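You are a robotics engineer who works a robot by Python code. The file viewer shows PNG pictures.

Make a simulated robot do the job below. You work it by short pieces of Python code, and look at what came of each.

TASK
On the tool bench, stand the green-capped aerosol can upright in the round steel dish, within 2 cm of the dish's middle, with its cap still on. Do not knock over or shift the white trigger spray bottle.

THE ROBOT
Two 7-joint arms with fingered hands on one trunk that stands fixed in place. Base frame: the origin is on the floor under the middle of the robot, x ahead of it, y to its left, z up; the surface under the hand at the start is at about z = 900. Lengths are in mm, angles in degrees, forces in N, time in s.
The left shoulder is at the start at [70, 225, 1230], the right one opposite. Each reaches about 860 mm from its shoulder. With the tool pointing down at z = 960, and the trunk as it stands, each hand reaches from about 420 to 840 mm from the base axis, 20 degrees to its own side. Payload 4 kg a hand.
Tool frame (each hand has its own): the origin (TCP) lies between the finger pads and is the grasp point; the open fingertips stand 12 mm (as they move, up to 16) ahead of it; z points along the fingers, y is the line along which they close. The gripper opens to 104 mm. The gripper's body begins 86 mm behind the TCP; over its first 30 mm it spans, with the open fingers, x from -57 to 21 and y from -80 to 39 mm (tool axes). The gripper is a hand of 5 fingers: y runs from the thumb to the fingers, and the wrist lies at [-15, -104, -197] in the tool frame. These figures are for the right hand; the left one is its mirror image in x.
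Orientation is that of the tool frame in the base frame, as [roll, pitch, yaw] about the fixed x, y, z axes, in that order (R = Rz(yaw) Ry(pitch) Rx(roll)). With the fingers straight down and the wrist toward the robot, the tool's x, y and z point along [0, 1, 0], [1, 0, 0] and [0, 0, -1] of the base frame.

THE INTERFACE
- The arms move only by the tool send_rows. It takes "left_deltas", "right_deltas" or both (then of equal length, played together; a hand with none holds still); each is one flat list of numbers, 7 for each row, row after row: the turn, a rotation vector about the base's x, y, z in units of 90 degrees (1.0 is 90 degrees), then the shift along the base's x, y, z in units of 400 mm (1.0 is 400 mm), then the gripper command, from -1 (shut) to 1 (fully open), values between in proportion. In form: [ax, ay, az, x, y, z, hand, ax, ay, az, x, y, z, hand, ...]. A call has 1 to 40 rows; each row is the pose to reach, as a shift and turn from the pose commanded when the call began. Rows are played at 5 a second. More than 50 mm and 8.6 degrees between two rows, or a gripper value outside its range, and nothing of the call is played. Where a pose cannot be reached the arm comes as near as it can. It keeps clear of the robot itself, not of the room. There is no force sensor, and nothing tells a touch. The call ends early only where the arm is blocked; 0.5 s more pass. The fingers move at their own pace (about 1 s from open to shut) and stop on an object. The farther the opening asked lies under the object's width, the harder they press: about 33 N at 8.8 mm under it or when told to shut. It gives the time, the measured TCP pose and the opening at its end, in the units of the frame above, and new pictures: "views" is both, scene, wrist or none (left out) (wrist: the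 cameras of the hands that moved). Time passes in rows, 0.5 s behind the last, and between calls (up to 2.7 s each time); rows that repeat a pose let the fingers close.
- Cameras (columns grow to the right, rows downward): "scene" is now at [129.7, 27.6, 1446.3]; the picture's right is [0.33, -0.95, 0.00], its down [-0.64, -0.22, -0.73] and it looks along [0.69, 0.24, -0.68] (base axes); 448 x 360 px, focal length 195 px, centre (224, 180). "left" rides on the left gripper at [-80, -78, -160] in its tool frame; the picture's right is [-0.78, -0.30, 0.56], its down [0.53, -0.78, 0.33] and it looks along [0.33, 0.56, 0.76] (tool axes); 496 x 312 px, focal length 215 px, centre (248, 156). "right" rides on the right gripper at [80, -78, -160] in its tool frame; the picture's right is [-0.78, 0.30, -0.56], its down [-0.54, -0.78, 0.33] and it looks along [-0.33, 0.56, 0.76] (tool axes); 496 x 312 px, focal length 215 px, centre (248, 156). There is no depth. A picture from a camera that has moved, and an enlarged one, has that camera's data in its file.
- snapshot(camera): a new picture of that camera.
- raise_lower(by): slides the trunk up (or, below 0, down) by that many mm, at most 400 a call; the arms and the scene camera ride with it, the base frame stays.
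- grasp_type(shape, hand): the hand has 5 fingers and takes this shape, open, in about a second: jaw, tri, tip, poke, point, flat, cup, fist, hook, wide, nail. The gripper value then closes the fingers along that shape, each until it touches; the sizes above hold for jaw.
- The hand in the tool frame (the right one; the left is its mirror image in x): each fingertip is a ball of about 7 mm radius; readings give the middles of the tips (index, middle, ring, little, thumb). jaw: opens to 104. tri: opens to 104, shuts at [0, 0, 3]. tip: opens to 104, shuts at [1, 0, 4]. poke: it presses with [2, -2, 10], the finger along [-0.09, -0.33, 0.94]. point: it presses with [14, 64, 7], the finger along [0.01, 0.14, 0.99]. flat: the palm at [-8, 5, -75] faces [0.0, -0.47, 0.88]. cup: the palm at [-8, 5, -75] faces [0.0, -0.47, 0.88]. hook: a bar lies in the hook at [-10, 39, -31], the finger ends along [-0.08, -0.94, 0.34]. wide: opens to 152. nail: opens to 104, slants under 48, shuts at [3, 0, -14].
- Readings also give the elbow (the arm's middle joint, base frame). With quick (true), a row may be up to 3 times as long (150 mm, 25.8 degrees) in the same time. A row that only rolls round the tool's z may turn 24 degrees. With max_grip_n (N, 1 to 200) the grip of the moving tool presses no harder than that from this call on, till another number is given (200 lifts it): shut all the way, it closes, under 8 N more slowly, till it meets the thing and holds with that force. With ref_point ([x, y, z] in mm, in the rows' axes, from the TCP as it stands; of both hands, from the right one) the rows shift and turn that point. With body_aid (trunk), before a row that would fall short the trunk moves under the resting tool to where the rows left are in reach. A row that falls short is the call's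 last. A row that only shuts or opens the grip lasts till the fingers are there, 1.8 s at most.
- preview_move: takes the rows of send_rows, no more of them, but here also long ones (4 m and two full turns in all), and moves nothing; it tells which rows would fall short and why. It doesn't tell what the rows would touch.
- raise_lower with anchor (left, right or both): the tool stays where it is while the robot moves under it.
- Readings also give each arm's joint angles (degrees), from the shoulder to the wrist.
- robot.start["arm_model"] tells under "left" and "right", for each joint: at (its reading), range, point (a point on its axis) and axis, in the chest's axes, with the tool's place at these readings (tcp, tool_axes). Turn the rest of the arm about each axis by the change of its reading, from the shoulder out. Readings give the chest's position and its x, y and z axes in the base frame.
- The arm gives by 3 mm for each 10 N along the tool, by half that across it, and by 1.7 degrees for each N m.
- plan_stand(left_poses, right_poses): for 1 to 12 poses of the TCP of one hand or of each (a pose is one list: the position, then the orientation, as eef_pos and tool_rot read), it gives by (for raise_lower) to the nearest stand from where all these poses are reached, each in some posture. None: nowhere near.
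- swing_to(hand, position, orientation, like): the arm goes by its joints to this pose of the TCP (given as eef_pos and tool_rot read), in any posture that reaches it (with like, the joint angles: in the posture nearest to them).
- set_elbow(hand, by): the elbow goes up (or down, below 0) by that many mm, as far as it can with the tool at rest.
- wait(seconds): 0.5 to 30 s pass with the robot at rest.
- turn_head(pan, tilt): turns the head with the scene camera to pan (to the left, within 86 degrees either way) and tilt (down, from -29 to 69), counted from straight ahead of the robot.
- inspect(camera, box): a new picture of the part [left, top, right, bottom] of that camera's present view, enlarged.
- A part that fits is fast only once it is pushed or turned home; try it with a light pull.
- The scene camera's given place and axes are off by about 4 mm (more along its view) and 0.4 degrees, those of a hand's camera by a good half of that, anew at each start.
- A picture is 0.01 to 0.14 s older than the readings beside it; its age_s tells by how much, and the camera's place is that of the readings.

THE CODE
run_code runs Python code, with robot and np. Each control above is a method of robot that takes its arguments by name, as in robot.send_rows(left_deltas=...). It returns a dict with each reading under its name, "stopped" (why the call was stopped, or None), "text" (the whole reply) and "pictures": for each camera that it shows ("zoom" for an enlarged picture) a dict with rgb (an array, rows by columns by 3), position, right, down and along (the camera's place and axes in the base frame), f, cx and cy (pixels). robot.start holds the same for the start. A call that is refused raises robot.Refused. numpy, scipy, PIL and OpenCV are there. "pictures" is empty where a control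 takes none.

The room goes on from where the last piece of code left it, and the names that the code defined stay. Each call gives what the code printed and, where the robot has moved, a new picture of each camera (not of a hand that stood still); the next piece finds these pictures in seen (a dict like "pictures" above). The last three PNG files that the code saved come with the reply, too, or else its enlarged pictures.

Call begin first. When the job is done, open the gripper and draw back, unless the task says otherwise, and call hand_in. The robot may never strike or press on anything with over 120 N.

Request:
begin()

```text
The code runs in /workdir/runs/start0.
time_s: 0.0
left_eef_pos: [473.5, 385.2, 1226.5]
left_tool_rot: [180.0, 0.0, 90.1]
left_grip_width: 103.4
left_shape: jaw
left_fingertips: [[-5.7, 58.0, 3.0], [10.8, 58.0, 4.2], [27.9, 60.4, 0.4], [43.1, 57.0, -19.1], [0.6, -59.2, 1.9]]
left_joint angles: [63.6, 63.4, -15.2, 110.8, 71.6, -110.5, 27.1]
left_elbow: [215.8, 519.9, 1178.9]
right_eef_pos: [609.3, -31.7, 1122.7]
right_tool_rot: [-180.0, 0.0, 90.1]
right_grip_width: 103.6
right_shape: jaw
right_fingertips: [[6.5, 57.8, 3.2], [-11.1, 58.6, 3.2], [-28.4, 58.9, 0.2], [-43.2, 57.3, -19.4], [-0.4, -59.0, 2.8]]
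right_joint angles: [78.5, 15.3, -58.1, 90.6, 42.9, -100.9, 56.8]
right_elbow: [388.9, -292.7, 1180.2]
trunk travel left (down, up): [-725.0, 215.0]
chest position: [-0.4, 0.3, 1230.6]
chest axes: [[1.0, 0.0, -0.0002], [0.0, 1.0, -0.0002], [0.0002, 0.0002, 1.0]]
head pan, tilt: [19.0, 42.8]
at 0 s; pictures: scene, right, left
```

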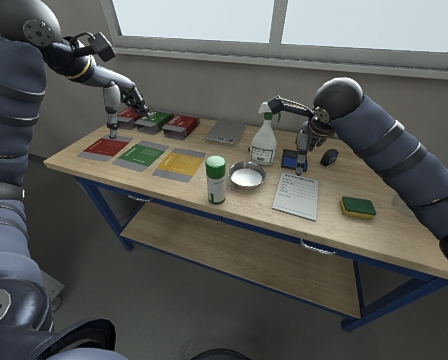

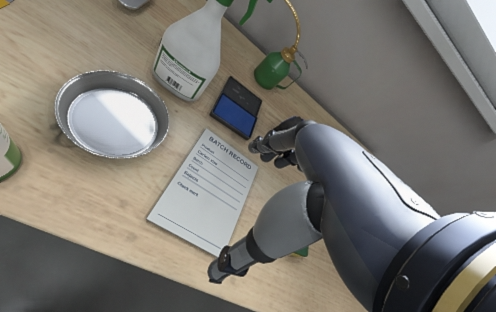

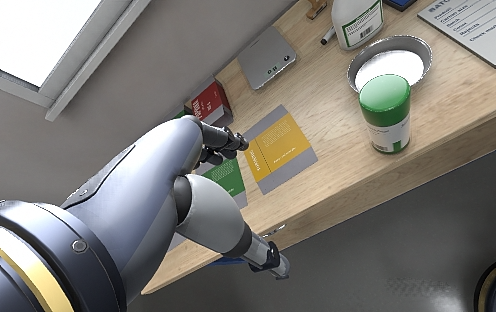

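```python
import numpy as np
from PIL import Image
S=robot.start
print(S.keys())
for k,p in S['pictures'].items():
    print(k,{kk:(v if kk!='rgb' else v.shape) for kk,v in p.items()})
print(S['arm_model'])
z1=robot.inspect(camera='scene',box=[180,90,320,215])
z2=robot.inspect(camera='left',box=[320,10,460,160])
z3=robot.inspect(camera='right',box=[0,0,250,200])
for z in (z1,z2,z3):
    print({kk:(v if kk!='rgb' else v.shape) for kk,v in z['pictures']['zoom'].items()})
```

```text
dict_keys(['stopped', 'text', 'time_s', 'left_eef_pos', 'left_tool_rot', 'left_grip_width', 'left_shape', 'left_fingertips', 'left_joint angles', 'left_elbow', 'right_eef_pos', 'right_tool_rot', 'right_grip_width', 'right_shape', 'right_fingertips', 'right_joint angles', 'right_elbow', 'trunk travel left (down, up)', 'chest position', 'chest axes', 'head pan, tilt', 'pictures', 'arm_model'])
scene {'position': array([ 129.7,   27.6, 1446.3]), 'right': array([ 3.255e-01, -9.455e-01,  1.000e-04]), 'down': array([-0.6421, -0.2211, -0.7341]), 'along': array([ 0.6941,  0.2389, -0.6791]), 'f': 195.4, 'cx': 224.0, 'cy': 180.0, 'age_s': 0.022, 'rgb': (360, 448, 3)}
right {'position': array([ 532.2,   49.5, 1281.5]), 'right': array([ 0.2977, -0.7752,  0.5572]), 'down': array([-0.7758, -0.5365, -0.3321]), 'along': array([ 0.5564, -0.3334, -0.7611]), 'f': 214.9, 'cx': 248.0, 'cy': 156.0, 'age_s': 0.032, 'rgb': (312, 496, 3)}
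left {'position': array([ 396.4,  305.8, 1385.6]), 'right': array([-0.2976, -0.7757, -0.5566]), 'down': array([-0.7761,  0.5361, -0.3322]), 'along': array([ 0.5561,  0.3332, -0.7614]), 'f': 214.9, 'cx': 248.0, 'cy': 156.0, 'age_s': 0.02, 'rgb': (312, 496, 3)}
{'left': {'at': [63.59, 63.4, -15.23, 110.77, 71.6, -110.45, 27.12], 'range': [[-66.0, 170.0], [-23.0, 147.0], [-147.0, 147.0], [2.0, 144.0], [-164.0, 164.0], [-115.0, 115.0], [-172.0, 172.0]], 'point': [[69.8, 154.8, 0.1], [69.8, 224.8, 0.1], [109.5, 313.3, -19.6], [214.9, 517.5, -50.3], [272.1, 491.0, 28.8], [368.2, 401.0, 193.4], [401.3, 401.0, 149.5]], 'axis': [[0.0, -1.0, -0.0002], [0.4447, -0.0001, 0.8957], [-0.4011, -0.8942, 0.199], [0.656, -0.432, -0.6189], [-0.4556, 0.4272, -0.781], [-0.3639, -0.8901, -0.2745], [-0.6019, -0.0001, 0.7985]], 'slides': [False, False, False, False, False, False, False], 'tcp': [472.7, 386.0, -3.8], 'tool_axes': [[-0.0001, 1.0, 0.0001], [1.0, 0.0001, 0.0002], [0.0002, 0.0001, -1.0]]}, 'right': {'at': [78.52, 15.34, -58.09, 90.61, 42.86, -100.94, 56.77], 'range': [[-66.0, 170.0], [-23.0, 147.0], [-147.0, 147.0], [2.0, 144.0], [-164.0, 164.0], [-115.0, 115.0], [-172.0, 172.0]], 'point': [[69.8, -155.2, 0.1], [69.8, -225.2, 0.0], [163.3, -251.4, -18.9], [388.2, -296.1, -53.8], [438.4, -219.7, -10.3], [504.8, -46.6, 89.9], [537.9, -46.6, 46.0]], 'axis': [[0.0, -1.0, -0.0002], [-0.1988, 0.0002, -0.98], [0.9451, -0.2645, -0.1918], [0.0318, -0.5098, 0.8597], [0.3151, 0.8214, 0.4755], [0.6685, -0.5477, 0.5032], [0.6017, 0.0006, -0.7987]], 'slides': [False, False, False, False, False, False, False], 'tcp': [609.2, -31.5, -107.4], 'tool_axes': [[-0.0007, 1.0, 0.0002], [1.0, 0.0007, -0.0001], [-0.0001, 0.0002, -1.0]]}}
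{'position': array([ 129.7,   27.6, 1446.3]), 'right': array([ 3.255e-01, -9.455e-01,  1.000e-04]), 'down': array([-0.6421, -0.2211, -0.7341]), 'along': array([ 0.6941,  0.2389, -0.6791]), 'f': 562.8, 'cx': 149.1, 'cy': 259.2, 'age_s': 0.022, 'rgb': (360, 448, 3)}
{'position': array([ 396.4,  305.8, 1385.6]), 'right': array([-0.2976, -0.7757, -0.5566]), 'down': array([-0.7761,  0.5361, -0.3322]), 'along': array([ 0.5561,  0.3332, -0.7614]), 'f': 447.0, 'cx': -19.8, 'cy': 303.7, 'age_s': 0.02, 'rgb': (312, 496, 3)}
{'position': array([ 532.2,   49.5, 1281.5]), 'right': array([ 0.2977, -0.7752,  0.5572]), 'down': array([-0.7758, -0.5365, -0.3321]), 'along': array([ 0.5564, -0.3334, -0.7611]), 'f': 335.2, 'cx': 386.9, 'cy': 243.4, 'age_s': 0.032, 'rgb': (312, 496, 3)}
at 0 s; pictures: 002_zoom.png, 003_zoom.png, 004_zoom.png
```

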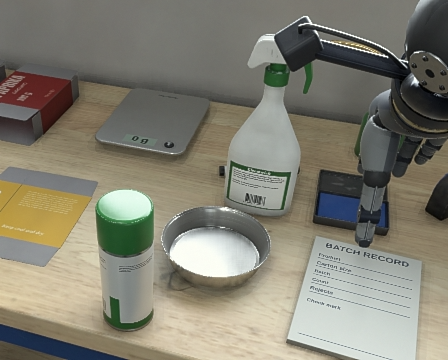

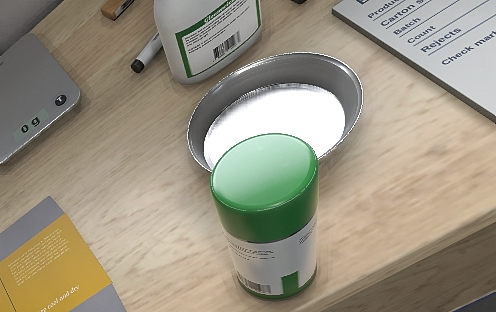

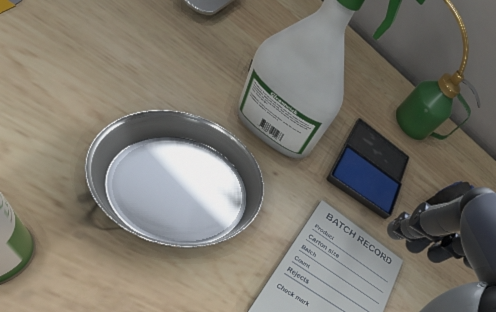

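```python
import cv2
from scipy.optimize import least_squares
from scipy.spatial.transform import Rotation as Rot
def ray(p,u,v):
    d=p['along']+p['right']*(u-p['cx'])/p['f']+p['down']*(v-p['cy'])/p['f']
    return np.array(p['position'],float),d/np.linalg.norm(d)
def onz(p,u,v,z):
    o,d=ray(p,u,v); return o+d*(z-o[2])/d[2]
def proj(p,X):
    X=np.atleast_2d(X)-p['position']
    w=X@p['along']
    return np.stack([p['cx']+p['f']*(X@p['right'])/w,p['cy']+p['f']*(X@p['down'])/w],1)
def tri(*obs):
    A=np.zeros((3,3));b=np.zeros(3);rs=[]
    for p,u,v in obs:
        o,d=ray(p,u,v);M=np.eye(3)-np.outer(d,d);A+=M;b+=M@o;rs.append((o,M))
    X=np.linalg.solve(A,b)
    return X,[round(float(np.linalg.norm(M@(X-o))),1) for o,M in rs]
def save(p,name,s=2):
    im=cv2.resize(p['rgb'],None,fx=s,fy=s,interpolation=cv2.INTER_CUBIC)
    Image.fromarray(im).save(name)
Z1,Z2,Z3=[z['pictures']['zoom'] for z in (z1,z2,z3)]
print('cap',tri((Z1,125,207),(Z2,263,171)))
print('dish',tri((Z1,216,242),(Z2,276,115),(Z3,175,177)))
A=robot.inspect(camera='scene',box=[195,145,275,210])['pictures']['zoom']
B=robot.inspect(camera='left',box=[335,25,445,160])['pictures']['zoom']
C=robot.inspect(camera='right',box=[40,55,190,170])['pictures']['zoom']
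save(A,'A.png');save(B,'B.png');save(C,'C.png')
```

```text
cap (array([ 578.66671106,  209.35897711, 1075.81341316]), [0.3, 0.3])
dish (array([694.61210162, 129.31725439, 954.79077859]), [2.1, 0.7, 2.1])
at 0 s; pictures: A.png, B.png, C.png
```

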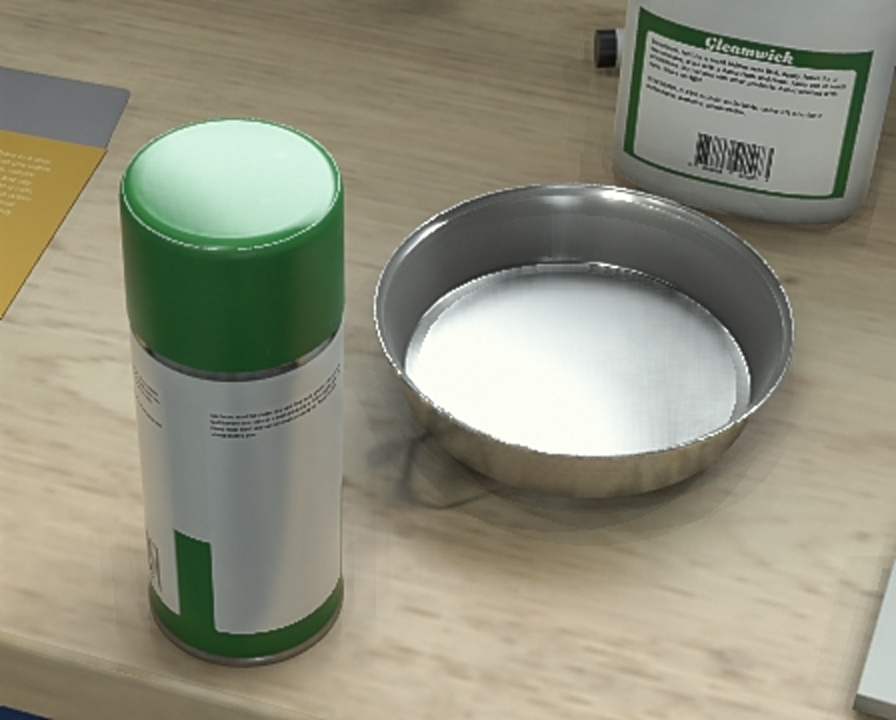

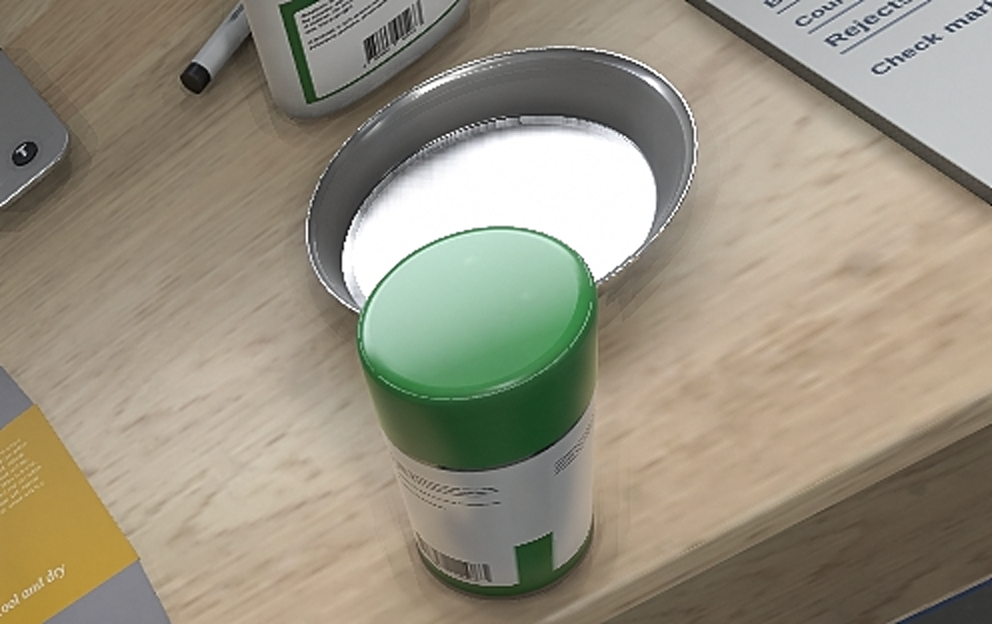

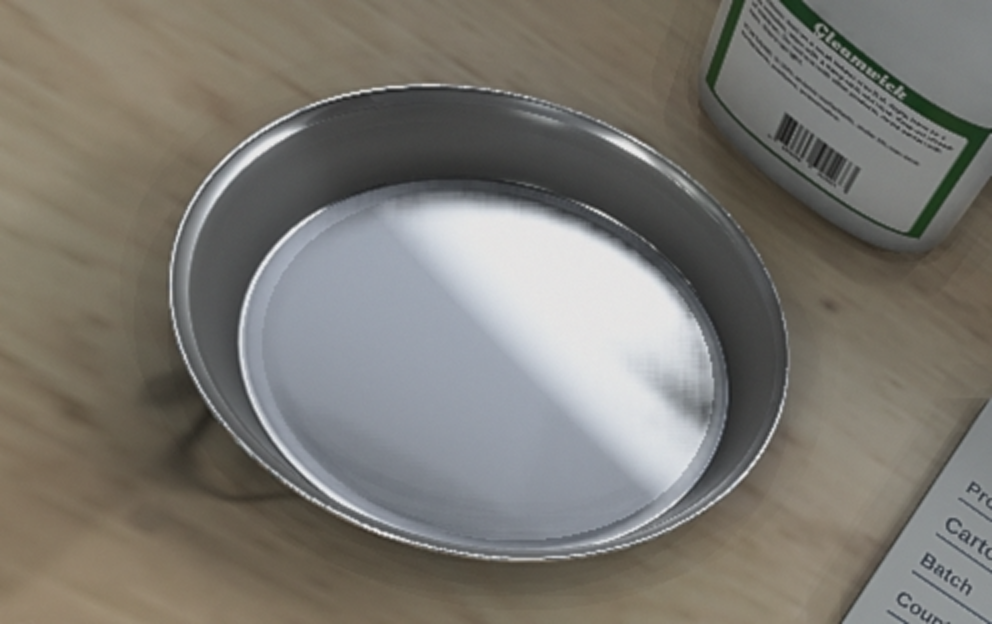

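```python
def fitc(obs,x0,fixz=None):
    def res(x):
        z=x[2] if fixz is None else fixz
        r=[]
        for p,pts in obs:
            for u,v in pts:
                X=onz(p,u/2,v/2,z); r.append(np.hypot(X[0]-x[0],X[1]-x[1])-x[3])
        return r
    s=least_squares(res,x0); return s.x.round(1),np.round(s.fun,1)
rim=[(A,[(375,310),(580,184),(794,335),(600,458),(450,208),(730,230),(440,412),(740,417)]),
     (B,[(306,240),(560,46),(698,140),(400,97),(660,72),(650,245),(335,290)]),
     (C,[(169,285),(430,84),(790,360),(540,561),(260,130),(660,152),(280,480),(720,500)])]
print('rim',fitc(rim,[694,129,950,80]))
flo=[(A,[(405,362),(570,263),(751,390),(460,288),(690,297)]),(B,[(342,255),(550,117),(657,195),(420,151)]),(C,[(239,335),(450,180),(729,390),(320,211),(620,226),(300,470),(690,480)])]
print('floor',fitc(flo,[694,129,910,65]))
top=[(A,[(121,190),(235,119),(344,185),(230,252)]),(B,[(358,335),(495,227),(597,290),(450,402)])]
print('top',fitc(top,[578,209,1075,33]))
sh=[(A,[(132,338),(235,376),(343,325),(180,365),(300,360)]),(B,[(470,471),(420,460),(550,450),(593,405)])]
print('capbase',fitc(sh,[578,209,1030,33]))
bot=[(A,[(149,605),(245,666),(344,595),(185,650),(310,645)]),(B,[(490,599),(440,584),(560,582),(595,540)])]
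print('bot',fitc(bot,[578,209,900,33]))
print('bot900',fitc(bot,[578,209,900,33],900))
print('barcode',tri((A,735/2,157/2),(B,394/2,40/2),(C,817/2,153/2)))
print('pad corner', onz(Z1,288,341,905),onz(Z2,332,8,905))
print('bottle top',onz(Z1,265,40,1150), 'bottle base',onz(Z1,226,205,900),onz(Z1,290,214,900))
```

```text
rim (array([707.2, 129.3, 946.6,  73.4]), array([ 1.2,  1.1, -1. , -0.4,  1.7,  0.3,  0.6, -2.4,  1.6, -0.6, -0.5,
       -0.8, -0.4,  0.2, -0.4, -1.3, -1.8,  1.4,  1.7, -2.1, -0.4,  0.4,
        1.9]))
floor (array([707.9, 129.5, 916.3,  62. ]), array([ 1.4,  1.7, -0.3,  1.8,  1. ,  1.1, -1.8,  0.1, -0.6, -0.8, -2.5,
        1.4, -1.7, -1.2,  0. ,  0.3]))
top (array([ 579. ,  210.3, 1076.2,   30.8]), array([ 0.1, -0.1,  0.7, -0.5,  0.2, -0.7,  0.3, -0. ]))
capbase (array([ 578.3,  210.1, 1034.4,   33.2]), array([ 0.9,  0.4,  0.3, -0.6, -0.3,  0. , -0.6,  0.3, -0.5]))
bot (array([578.5, 210.5, 907.6,  33.1]), array([-0.5,  0.4, -0.2, -0.3, -0.3, -0.2,  0.7, -0.2,  0.5]))
bot900 (array([ 581.7,  211.1, 1990.3,   32.4]), array([ 0.8, -2. ,  0. , -1.5, -2.3, -0.1, -0.1,  1.6,  3.5]))
barcode (array([828.34029416,  98.365002  , 933.87702103]), [2.4, 2.9, 1.5])
pad corner [598.89897661   9.28504417 905.        ] [806.15732454  -4.20156277 905.        ]
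bottle top [ 891.78868953  125.80094962 1150.        ] bottle base [848.42623182 145.23200273 900.        ] [858.39624729  45.17179964 900.        ]
at 0 s; pictures: none, as the robot has not moved
```

```python
def Rrpy(r): return Rot.from_euler('xyz',r,degrees=True)
st=dict(S)
cmd={h:[np.array(S[h+'_eef_pos'],float),Rrpy(S[h+'_tool_rot']),1.0] for h in ('left','right')}
def side(yaw,tilt=0):
    a=np.radians(yaw);t=np.radians(tilt)
    z=np.array([np.cos(a)*np.cos(t),np.sin(a)*np.cos(t),-np.sin(t)]);y=np.array([-np.sin(a),np.cos(a),0]);x=np.cross(y,z)
    return Rot.from_matrix(np.stack([x,y,z],1))
def rows(h,wps,step=25,astep=6,hold=1):
    p0,R0,g0=cmd[h];p,R,g=p0,R0,g0;out=[]
    for P,Q,G in wps:
        P=np.array(P,float);Q=R if Q is None else Q;G=g if G is None else G
        rv=(Q*R.inv()).as_rotvec()
        n=max(1,int(np.ceil(max(np.linalg.norm(P-p)/step,np.degrees(np.linalg.norm(rv))/astep))))
        for i in range(1,n+1):
            s=i/n
            out.append(list((Rot.from_rotvec(rv*s)*R*R0.inv()).as_rotvec()/(np.pi/2))+list((p+(P-p)*s-p0)/400)+[g+(G-g)*s])
        p,R,g=P,Q,G
    out+= [out[-1]]*hold
    return [float(v) for r in out for v in r],[p,R,g]
def go(h,wps,step=25,astep=6,hold=1,**kw):
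    global st
    r,end=rows(h,wps,step,astep,hold)
    st=robot.send_rows(**{h+'_deltas':r},**kw)
    cmd[h]=end
    print('stopped',st['stopped'],'| pos',st[h+'_eef_pos'],'rot',st[h+'_tool_rot'],'w',st[h+'_grip_width'],'elbow',st[h+'_elbow'],'q',st[h+'_joint angles'],'chest',st.get('chest position'))
    print('err',np.round(np.array(st[h+'_eef_pos'])-end[0],1),np.round(np.degrees((Rrpy(st[h+'_tool_rot'])*end[1].inv()).as_rotvec()),1))
    return st
can=np.array([578.5,210.3]);dish=np.array([707.3,129.4])
Rg=side(-35);zg=Rg.as_matrix()[:,2]
G=np.array([*can,1015.]);pre=G-zg*100
print(pre,Rg.as_euler('xyz',degrees=True))
sc=S['pictures']['scene']
print('edge',onz(sc,48,163,905),onz(sc,215,218,905),onz(sc,440,276,905))
r,_=rows('left',[(pre+[0,20,110],Rg,1),(pre,None,1),(G,None,1),(G+[0,0,70],None,1),([*dish,1085],None,1),([*dish,1018],None,1)],step=45,astep=8,hold=0)
print(len(r)/7)
print(robot.preview_move(left_deltas=r)['text'])
```

```text
[ 496.58479557  267.65764364 1015.        ] [35. 90.  0.]
edge [ 531.53000498 1003.86007151  905.        ] [494.73259294 185.30787657 905.        ] [ 514.1785052  -448.74980021  905.        ]
27.0
every row is in reach
left fingertips at the last pose, as now bent (base frame): [[742.0, 176.0, 1024.0], [744.0, 176.0, 1007.0], [741.0, 180.0, 990.0], [724.0, 188.0, 975.0], [674.0, 81.0, 1017.0]]
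at 0 s; pictures: scene
```

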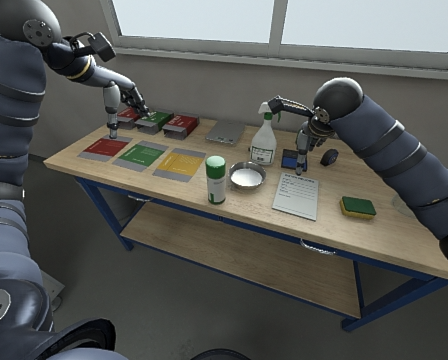

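```python
go('left',[(pre+[-10,30,110],Rg,1)],step=25,astep=6)
```

```text
stopped None | pos [486.5, 299.5, 1123.4] rot [64.7, 89.7, 29.7] w 103.7 elbow [36.7, 276.9, 904.7] q [-9.2, 7.5, 22.9, 141.2, 28.1, -45.2, 80.4] chest [-0.4, 0.5, 1230.3]
err [-0.1  1.8 -1.6] [ 0.1 -0.3 -0. ]
at 4 s; pictures: scene, left
```

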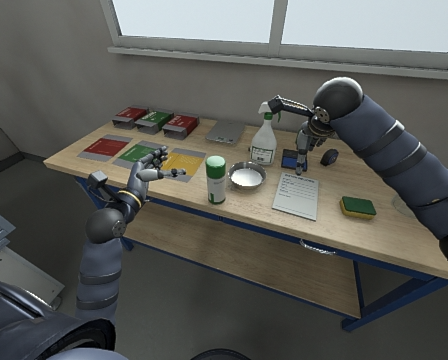

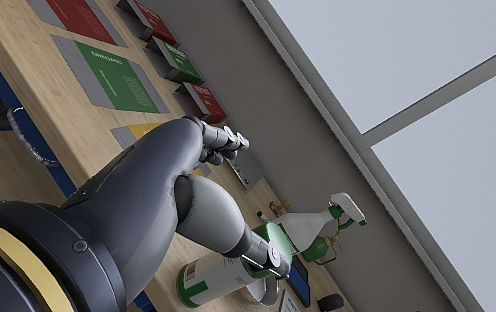

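```python
go('left',[(pre,None,1)],step=20,hold=2)
def circ(c,z,r,n=48):
    a=np.linspace(0,2*np.pi,n);return np.stack([c[0]+r*np.cos(a),c[1]+r*np.sin(a),np.full(n,z)],1)
def overlay(p,name,cs,s=2):
    im=cv2.resize(p['rgb'],None,fx=s,fy=s,interpolation=cv2.INTER_CUBIC)
    for c in cs:
        for u,v in proj(p,circ(*c)):
            if abs(u)<5000 and abs(v)<5000: cv2.circle(im,(int(u*s),int(v*s)),1,(255,0,0),-1)
    Image.fromarray(im).save(name)
L=robot.snapshot(camera='left')['pictures']['left']
overlay(L,'L.png',[(can,1076,31),(can,1034,33),(can,907.6,33),(dish,946.6,73.4)])
```

```text
stopped None | pos [496.3, 267.3, 1015.4] rot [64.7, 89.7, 29.7] w 103.7 elbow [-24.9, 271.5, 918.5] q [-20.1, 7.6, 10.7, 128.2, 17.1, -19.0, 84.4] chest [-0.5, 0.1, 1230.1]
err [-0.3 -0.4  0.4] [ 0.1 -0.3 -0. ]
at 6 s; pictures: scene, left, L.png
```

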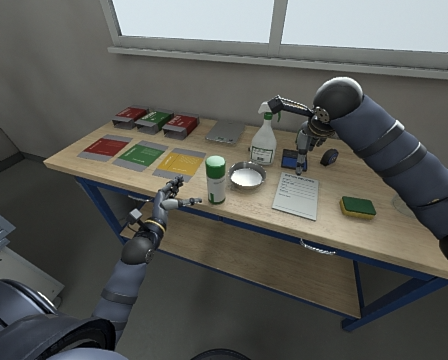

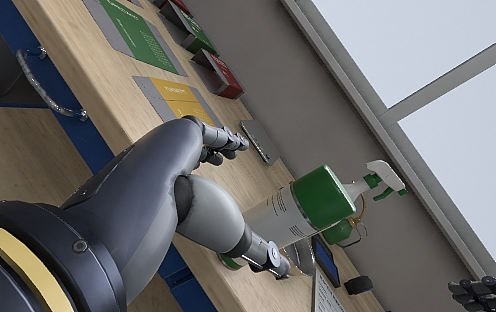

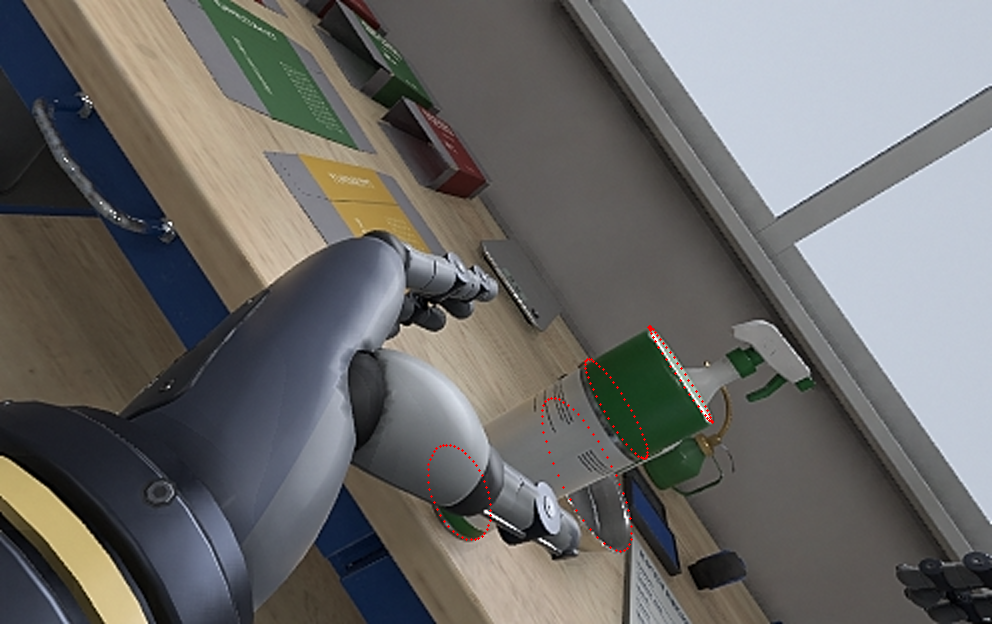

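```python
G=np.array([*can,1011.])+zg*2
go('left',[(G-zg*60,None,1),(G,None,1)],step=12,hold=2)
print(st['left_fingertips'])
z=robot.inspect(camera='scene',box=[170,140,280,225])
```

```text
stopped None | pos [579.3, 209.6, 1011.1] rot [87.4, 89.8, 52.4] w 103.7 elbow [61.6, 219.3, 897.2] q [-4.6, -1.7, 3.7, 116.3, 5.1, -21.6, 83.7] chest [-0.5, 0.2, 1230.5]
err [-0.8  0.4  0.1] [ 0.2 -0.1 -0. ]
[[-5.7, 58.0, 3.0], [10.8, 58.0, 4.2], [27.9, 60.4, 0.4], [43.1, 57.0, -19.1], [0.6, -59.2, 1.9]]
at 8 s; pictures: scene, left, 016_zoom.png
```

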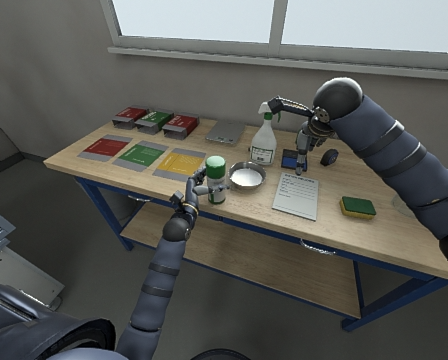

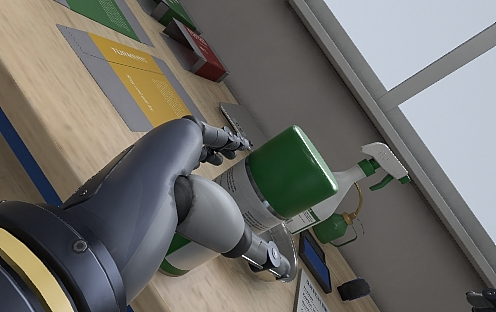

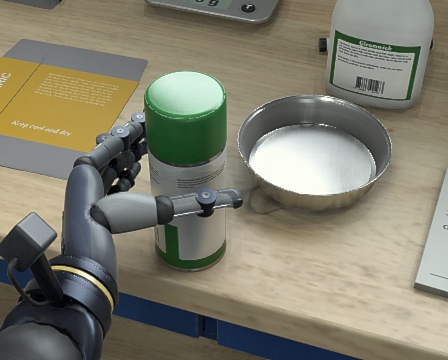

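```python
go('left',[(G,None,0.7)],hold=0,max_grip_n=20)
go('left',[(G,None,0.5)],hold=0)
go('left',[(G,None,0.35)],hold=1)
go('left',[(G,None,-1)],hold=2)
print(st['left_fingertips'])
Zs=robot.inspect(camera='scene',box=[170,140,280,225])['pictures']['zoom']
L=robot.snapshot(camera='left')['pictures']['left']
cs=[(can,1076,31),(can,1034,33),(can,907.6,33),(dish,946.6,73.4)]
overlay(L,'L.png',cs);overlay(Zs,'Zs.png',cs)
```

```text
stopped None | pos [579.2, 209.6, 1011.0] rot [87.4, 89.8, 52.4] w 89.9 elbow [65.1, 215.3, 900.0] q [-4.6, -1.7, 3.7, 116.3, 5.1, -21.6, 83.7] chest [-0.4, 0.1, 1230.5]
err [-0.9  0.4  0. ] [ 0.2 -0.1 -0. ]
stopped None | pos [579.2, 209.6, 1011.1] rot [87.4, 89.8, 52.4] w 76.6 elbow [65.1, 215.3, 900.0] q [-4.6, -1.7, 3.7, 116.3, 5.1, -21.6, 83.7] chest [-0.4, 0.1, 1230.5]
err [-0.9  0.4  0.1] [ 0.2 -0.1 -0. ]
stopped None | pos [579.3, 209.7, 1011.1] rot [87.4, 89.8, 52.4] w 70.5 elbow [65.1, 215.3, 900.0] q [-4.6, -1.7, 3.7, 116.3, 5.1, -21.6, 83.7] chest [-0.4, 0.2, 1230.5]
err [-0.8  0.5  0.1] [ 0.2 -0.1 -0. ]
stopped None | pos [579.2, 209.7, 1011.1] rot [86.5, 89.6, 51.4] w 58.1 elbow [65.1, 215.3, 900.0] q [-4.7, -1.6, 3.6, 116.3, 5.1, -21.4, 83.6] chest [-0.4, 0.2, 1230.5]
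err [-0.9  0.5  0.1] [ 0.3 -0.2 -0.1]
[[-5.4, 35.5, 4.2], [11.0, 37.2, 4.4], [28.3, 36.1, -0.3], [43.4, 33.8, -11.3], [-0.5, -37.8, 3.3]]
at 13 s; pictures: scene, left, L.png, Zs.png
```

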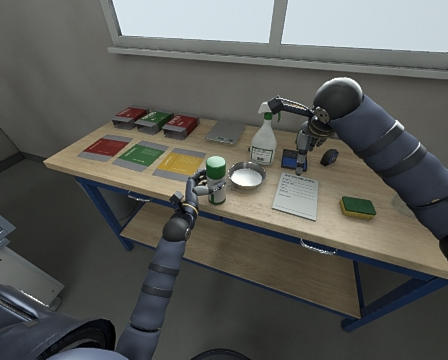

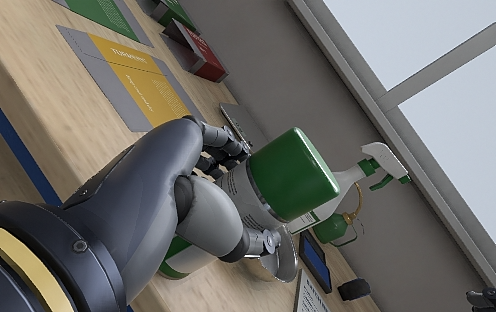

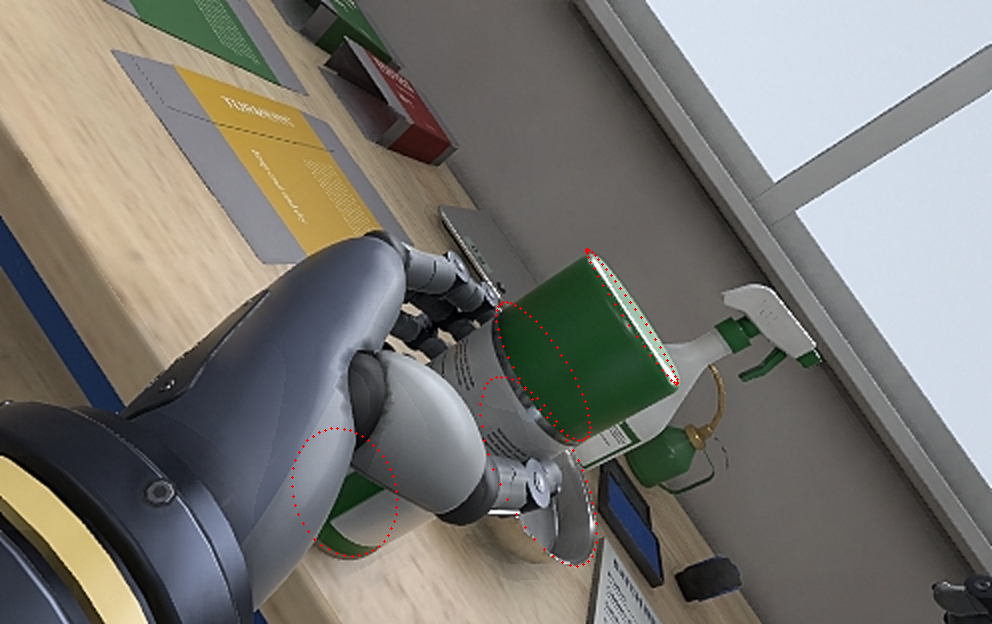

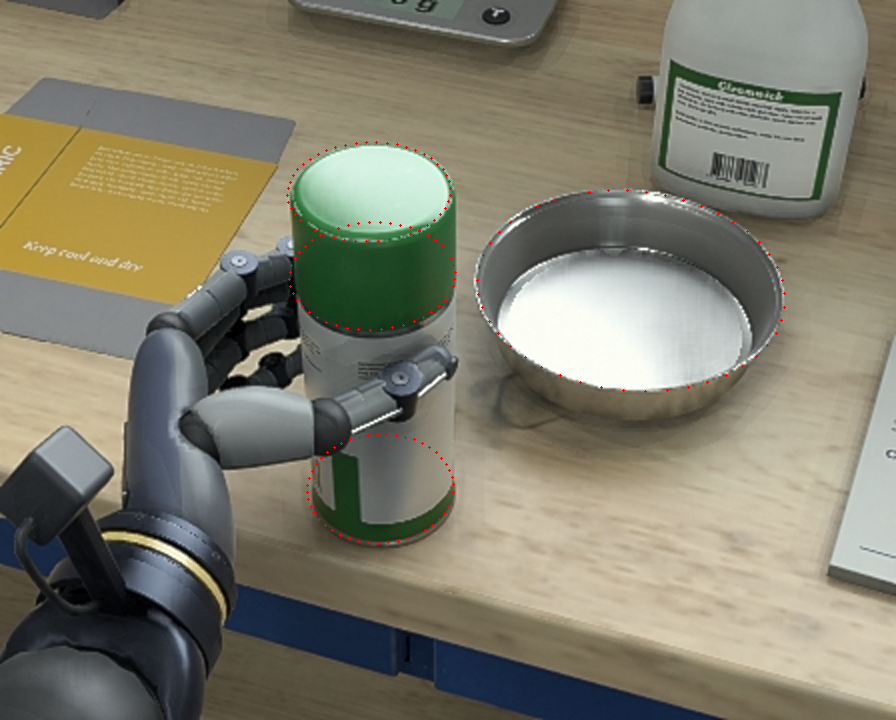

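```python
go('left',[(G+[0,0,20],None,-1)],step=6,hold=3)
print(st['left_fingertips'])
def held(): 
    d=np.array(st['left_eef_pos'])-G0
    c=can+d[:2]
    return [(c,1076+d[2],31),(c,1034+d[2],33),(c,907.6+d[2],33),(dish,946.6,73.4)]
G0=np.array([579.2,209.7,1011.1])
def look(box=[170,120,290,220]):
    global Zs,L,Rr
    Zs=robot.inspect(camera='scene',box=box)['pictures']['zoom']
    L=robot.snapshot(camera='left')['pictures']['left']
    Rr=robot.inspect(camera='right',box=[0,0,250,200])['pictures']['zoom']
    cs=held()
    overlay(L,'L.png',cs);overlay(Zs,'Zs.png',cs);overlay(Rr,'R.png',cs)
look()
```

```text
stopped None | pos [580.3, 209.7, 1030.2] rot [96.2, 89.8, 61.1] w 57.5 elbow [71.0, 223.1, 898.9] q [-3.4, -0.4, 2.8, 119.0, 2.0, -25.5, 87.8] chest [0.1, 0.3, 1230.5]
err [ 0.2  0.5 -0.8] [ 0.2 -0.1 -0.1]
[[-4.7, 36.5, 3.8], [10.8, 36.0, 4.0], [29.1, 35.7, 0.1], [43.7, 32.4, -12.0], [-0.5, -37.8, 3.3]]
at 14 s; pictures: scene, left, L.png, Zs.png, R.png
```

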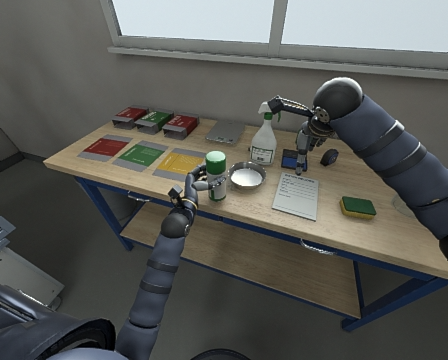

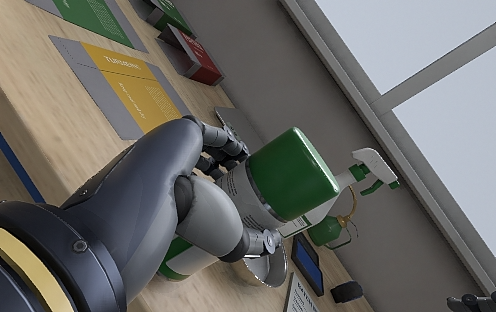

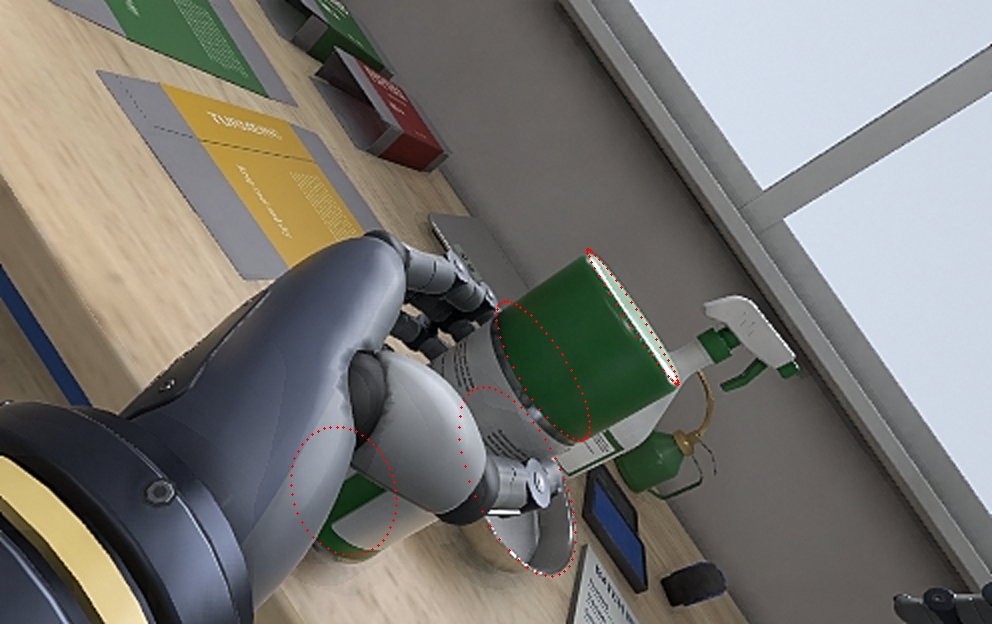

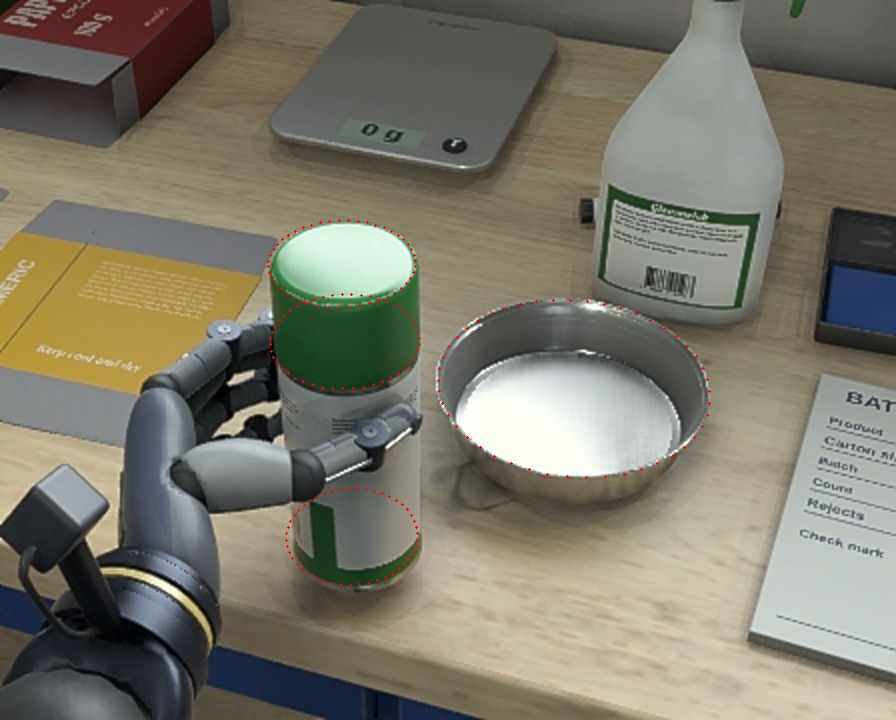

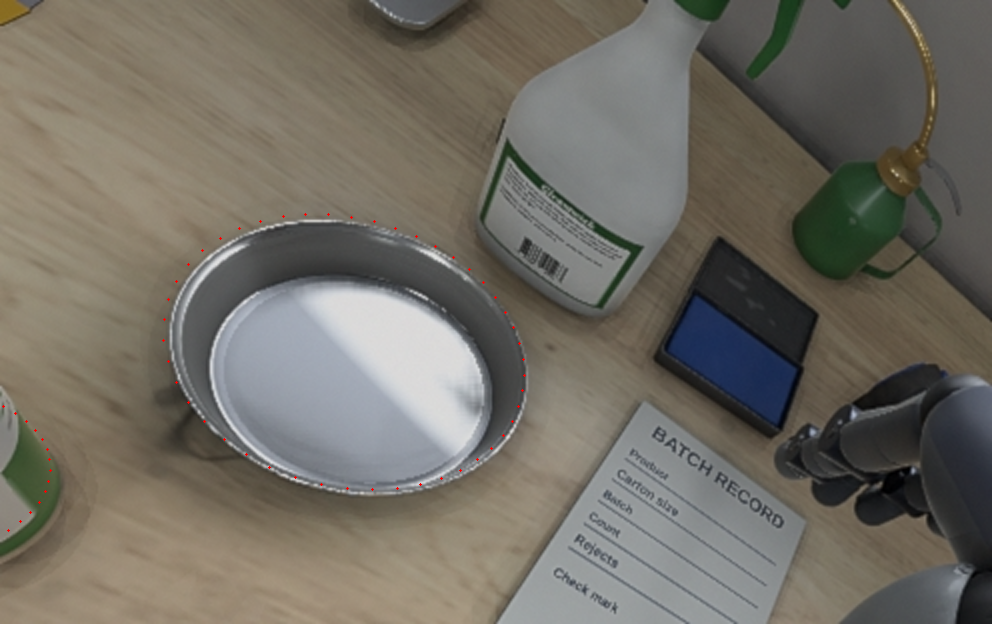

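```python
off=G[:2]-can
D=np.array([*(dish+off+[-0.5,-1.0]),1011.])
go('left',[(G+[0,0,75],None,-1)],step=12,hold=0)
go('left',[(D+[0,0,75],None,-1)],step=14,hold=3)
print(st['left_fingertips'])
look()
```

```text
stopped None | pos [579.3, 211.2, 1085.5] rot [104.7, 89.8, 69.6] w 57.5 elbow [97.4, 249.7, 902.9] q [1.3, 4.7, -0.1, 125.4, -3.3, -36.7, 97.1] chest [0.1, 0.4, 1230.9]
err [-0.8  2.  -0.5] [ 0.2 -0.1 -0.1]
stopped None | pos [709.0, 128.1, 1085.2] rot [84.2, 89.8, 49.1] w 57.4 elbow [230.4, 283.1, 949.7] q [26.5, 11.8, -24.1, 97.8, -29.5, -39.4, 135.1] chest [1.1, -0.4, 1230.1]
err [ 0.6  0.8 -0.8] [ 0.2 -0.1 -0.1]
[[-6.0, 35.9, 3.8], [10.8, 36.0, 4.0], [28.3, 37.1, -0.5], [43.1, 33.9, -11.8], [1.2, -39.0, 3.3]]
at 19 s; pictures: scene, left, L.png, Zs.png, R.png
```

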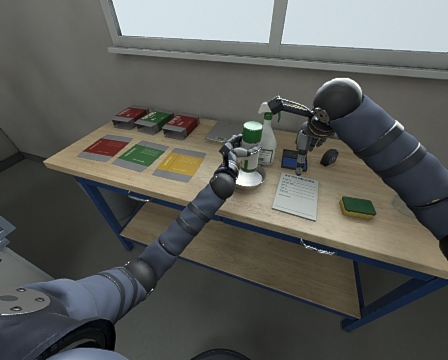

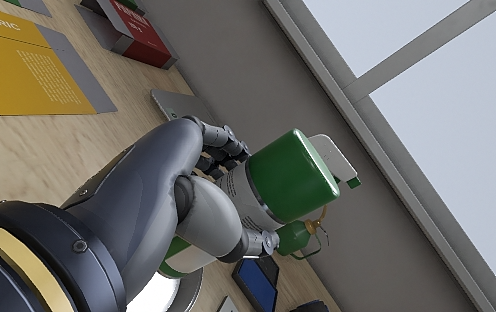

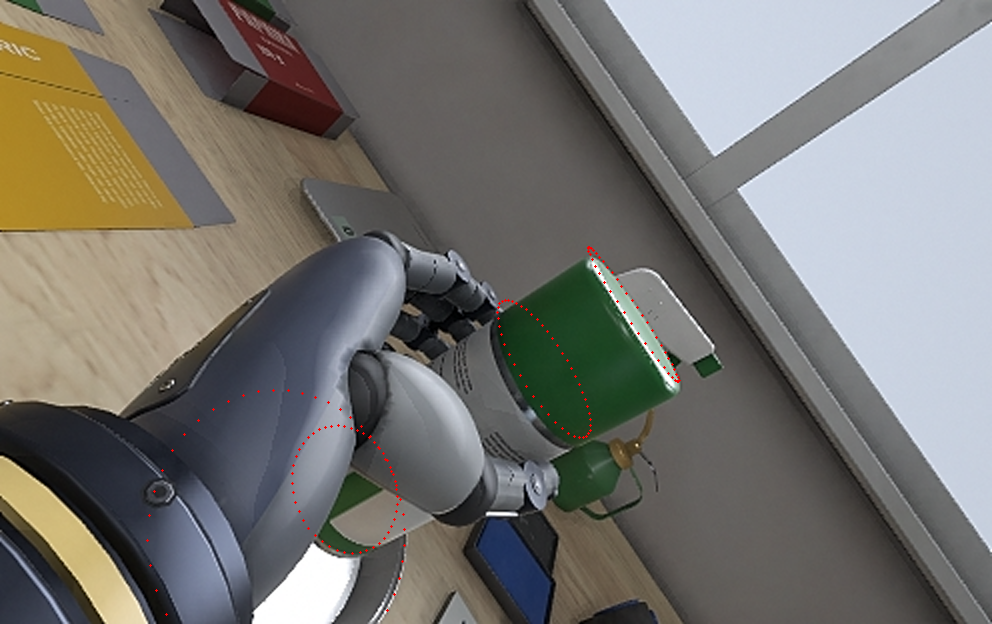

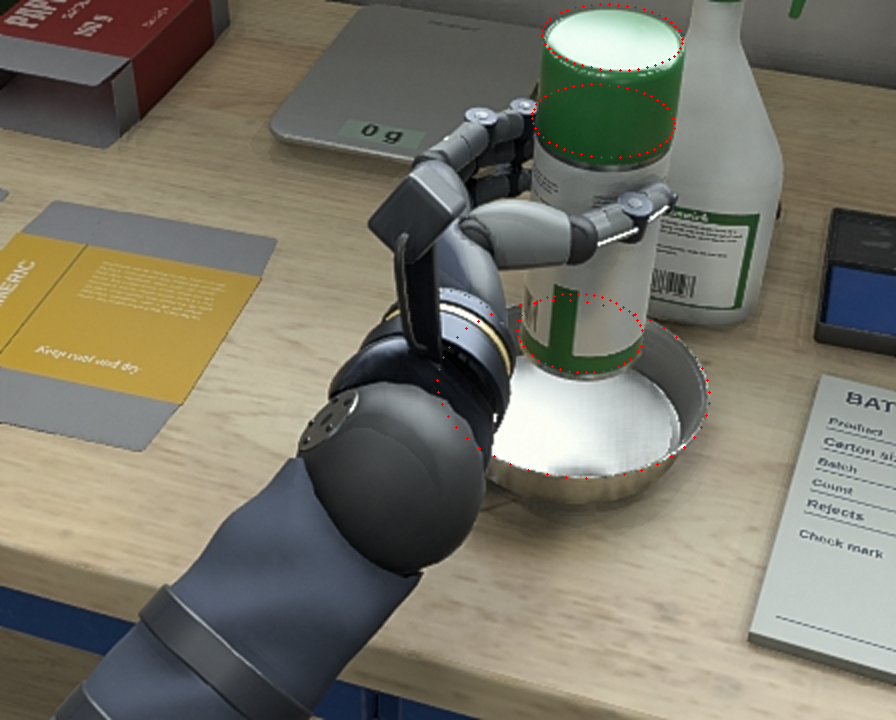

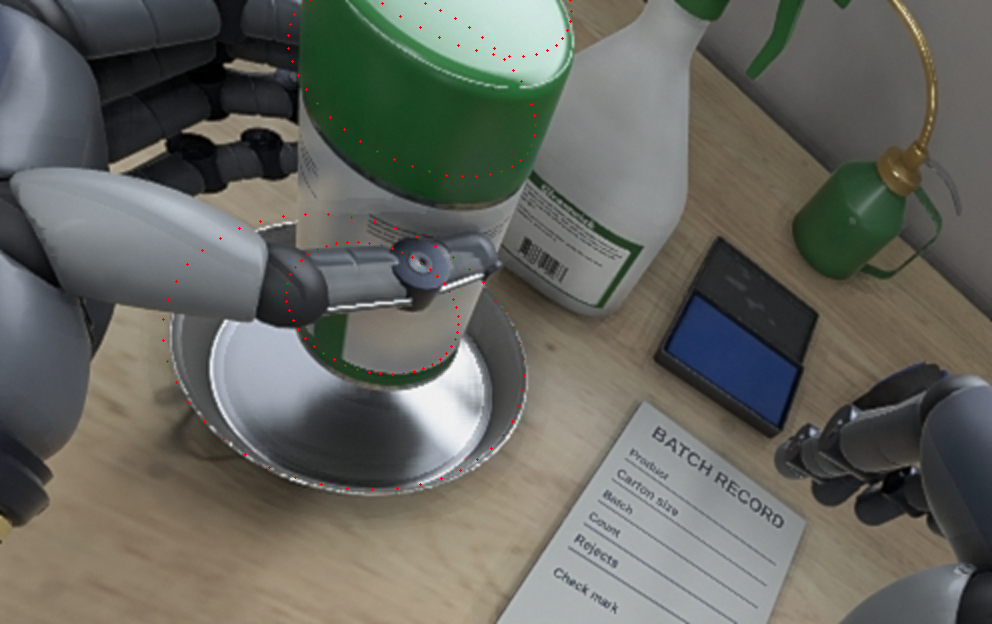

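```python
D=D+[0,1.5,0]
go('left',[(D+[0,0,35],None,-1)],step=10,hold=0)
go('left',[(D+[0,0,15],None,-1)],step=5,hold=3)
print(st['left_fingertips'])
look()
```

```text
stopped None | pos [708.0, 129.6, 1045.6] rot [84.2, 89.8, 49.1] w 57.4 elbow [214.1, 273.3, 937.0] q [22.9, 10.0, -22.5, 94.0, -35.8, -33.3, 139.2] chest [1.1, -0.4, 1229.8]
err [-0.4  0.8 -0.4] [ 0.2 -0.1 -0.1]
stopped None | pos [707.4, 130.6, 1025.0] rot [84.2, 89.8, 49.1] w 57.4 elbow [204.7, 270.0, 932.0] q [21.4, 9.1, -21.7, 91.8, -39.6, -30.4, 141.9] chest [1.0, 0.4, 1229.3]
err [-1.   1.8 -1. ] [ 0.2 -0.1 -0.1]
[[-6.0, 35.9, 3.8], [10.8, 36.0, 4.0], [27.8, 35.6, 0.3], [42.1, 32.9, -12.7], [-0.2, -38.2, 3.1]]
at 22 s; pictures: scene, left, L.png, Zs.png, R.png
```

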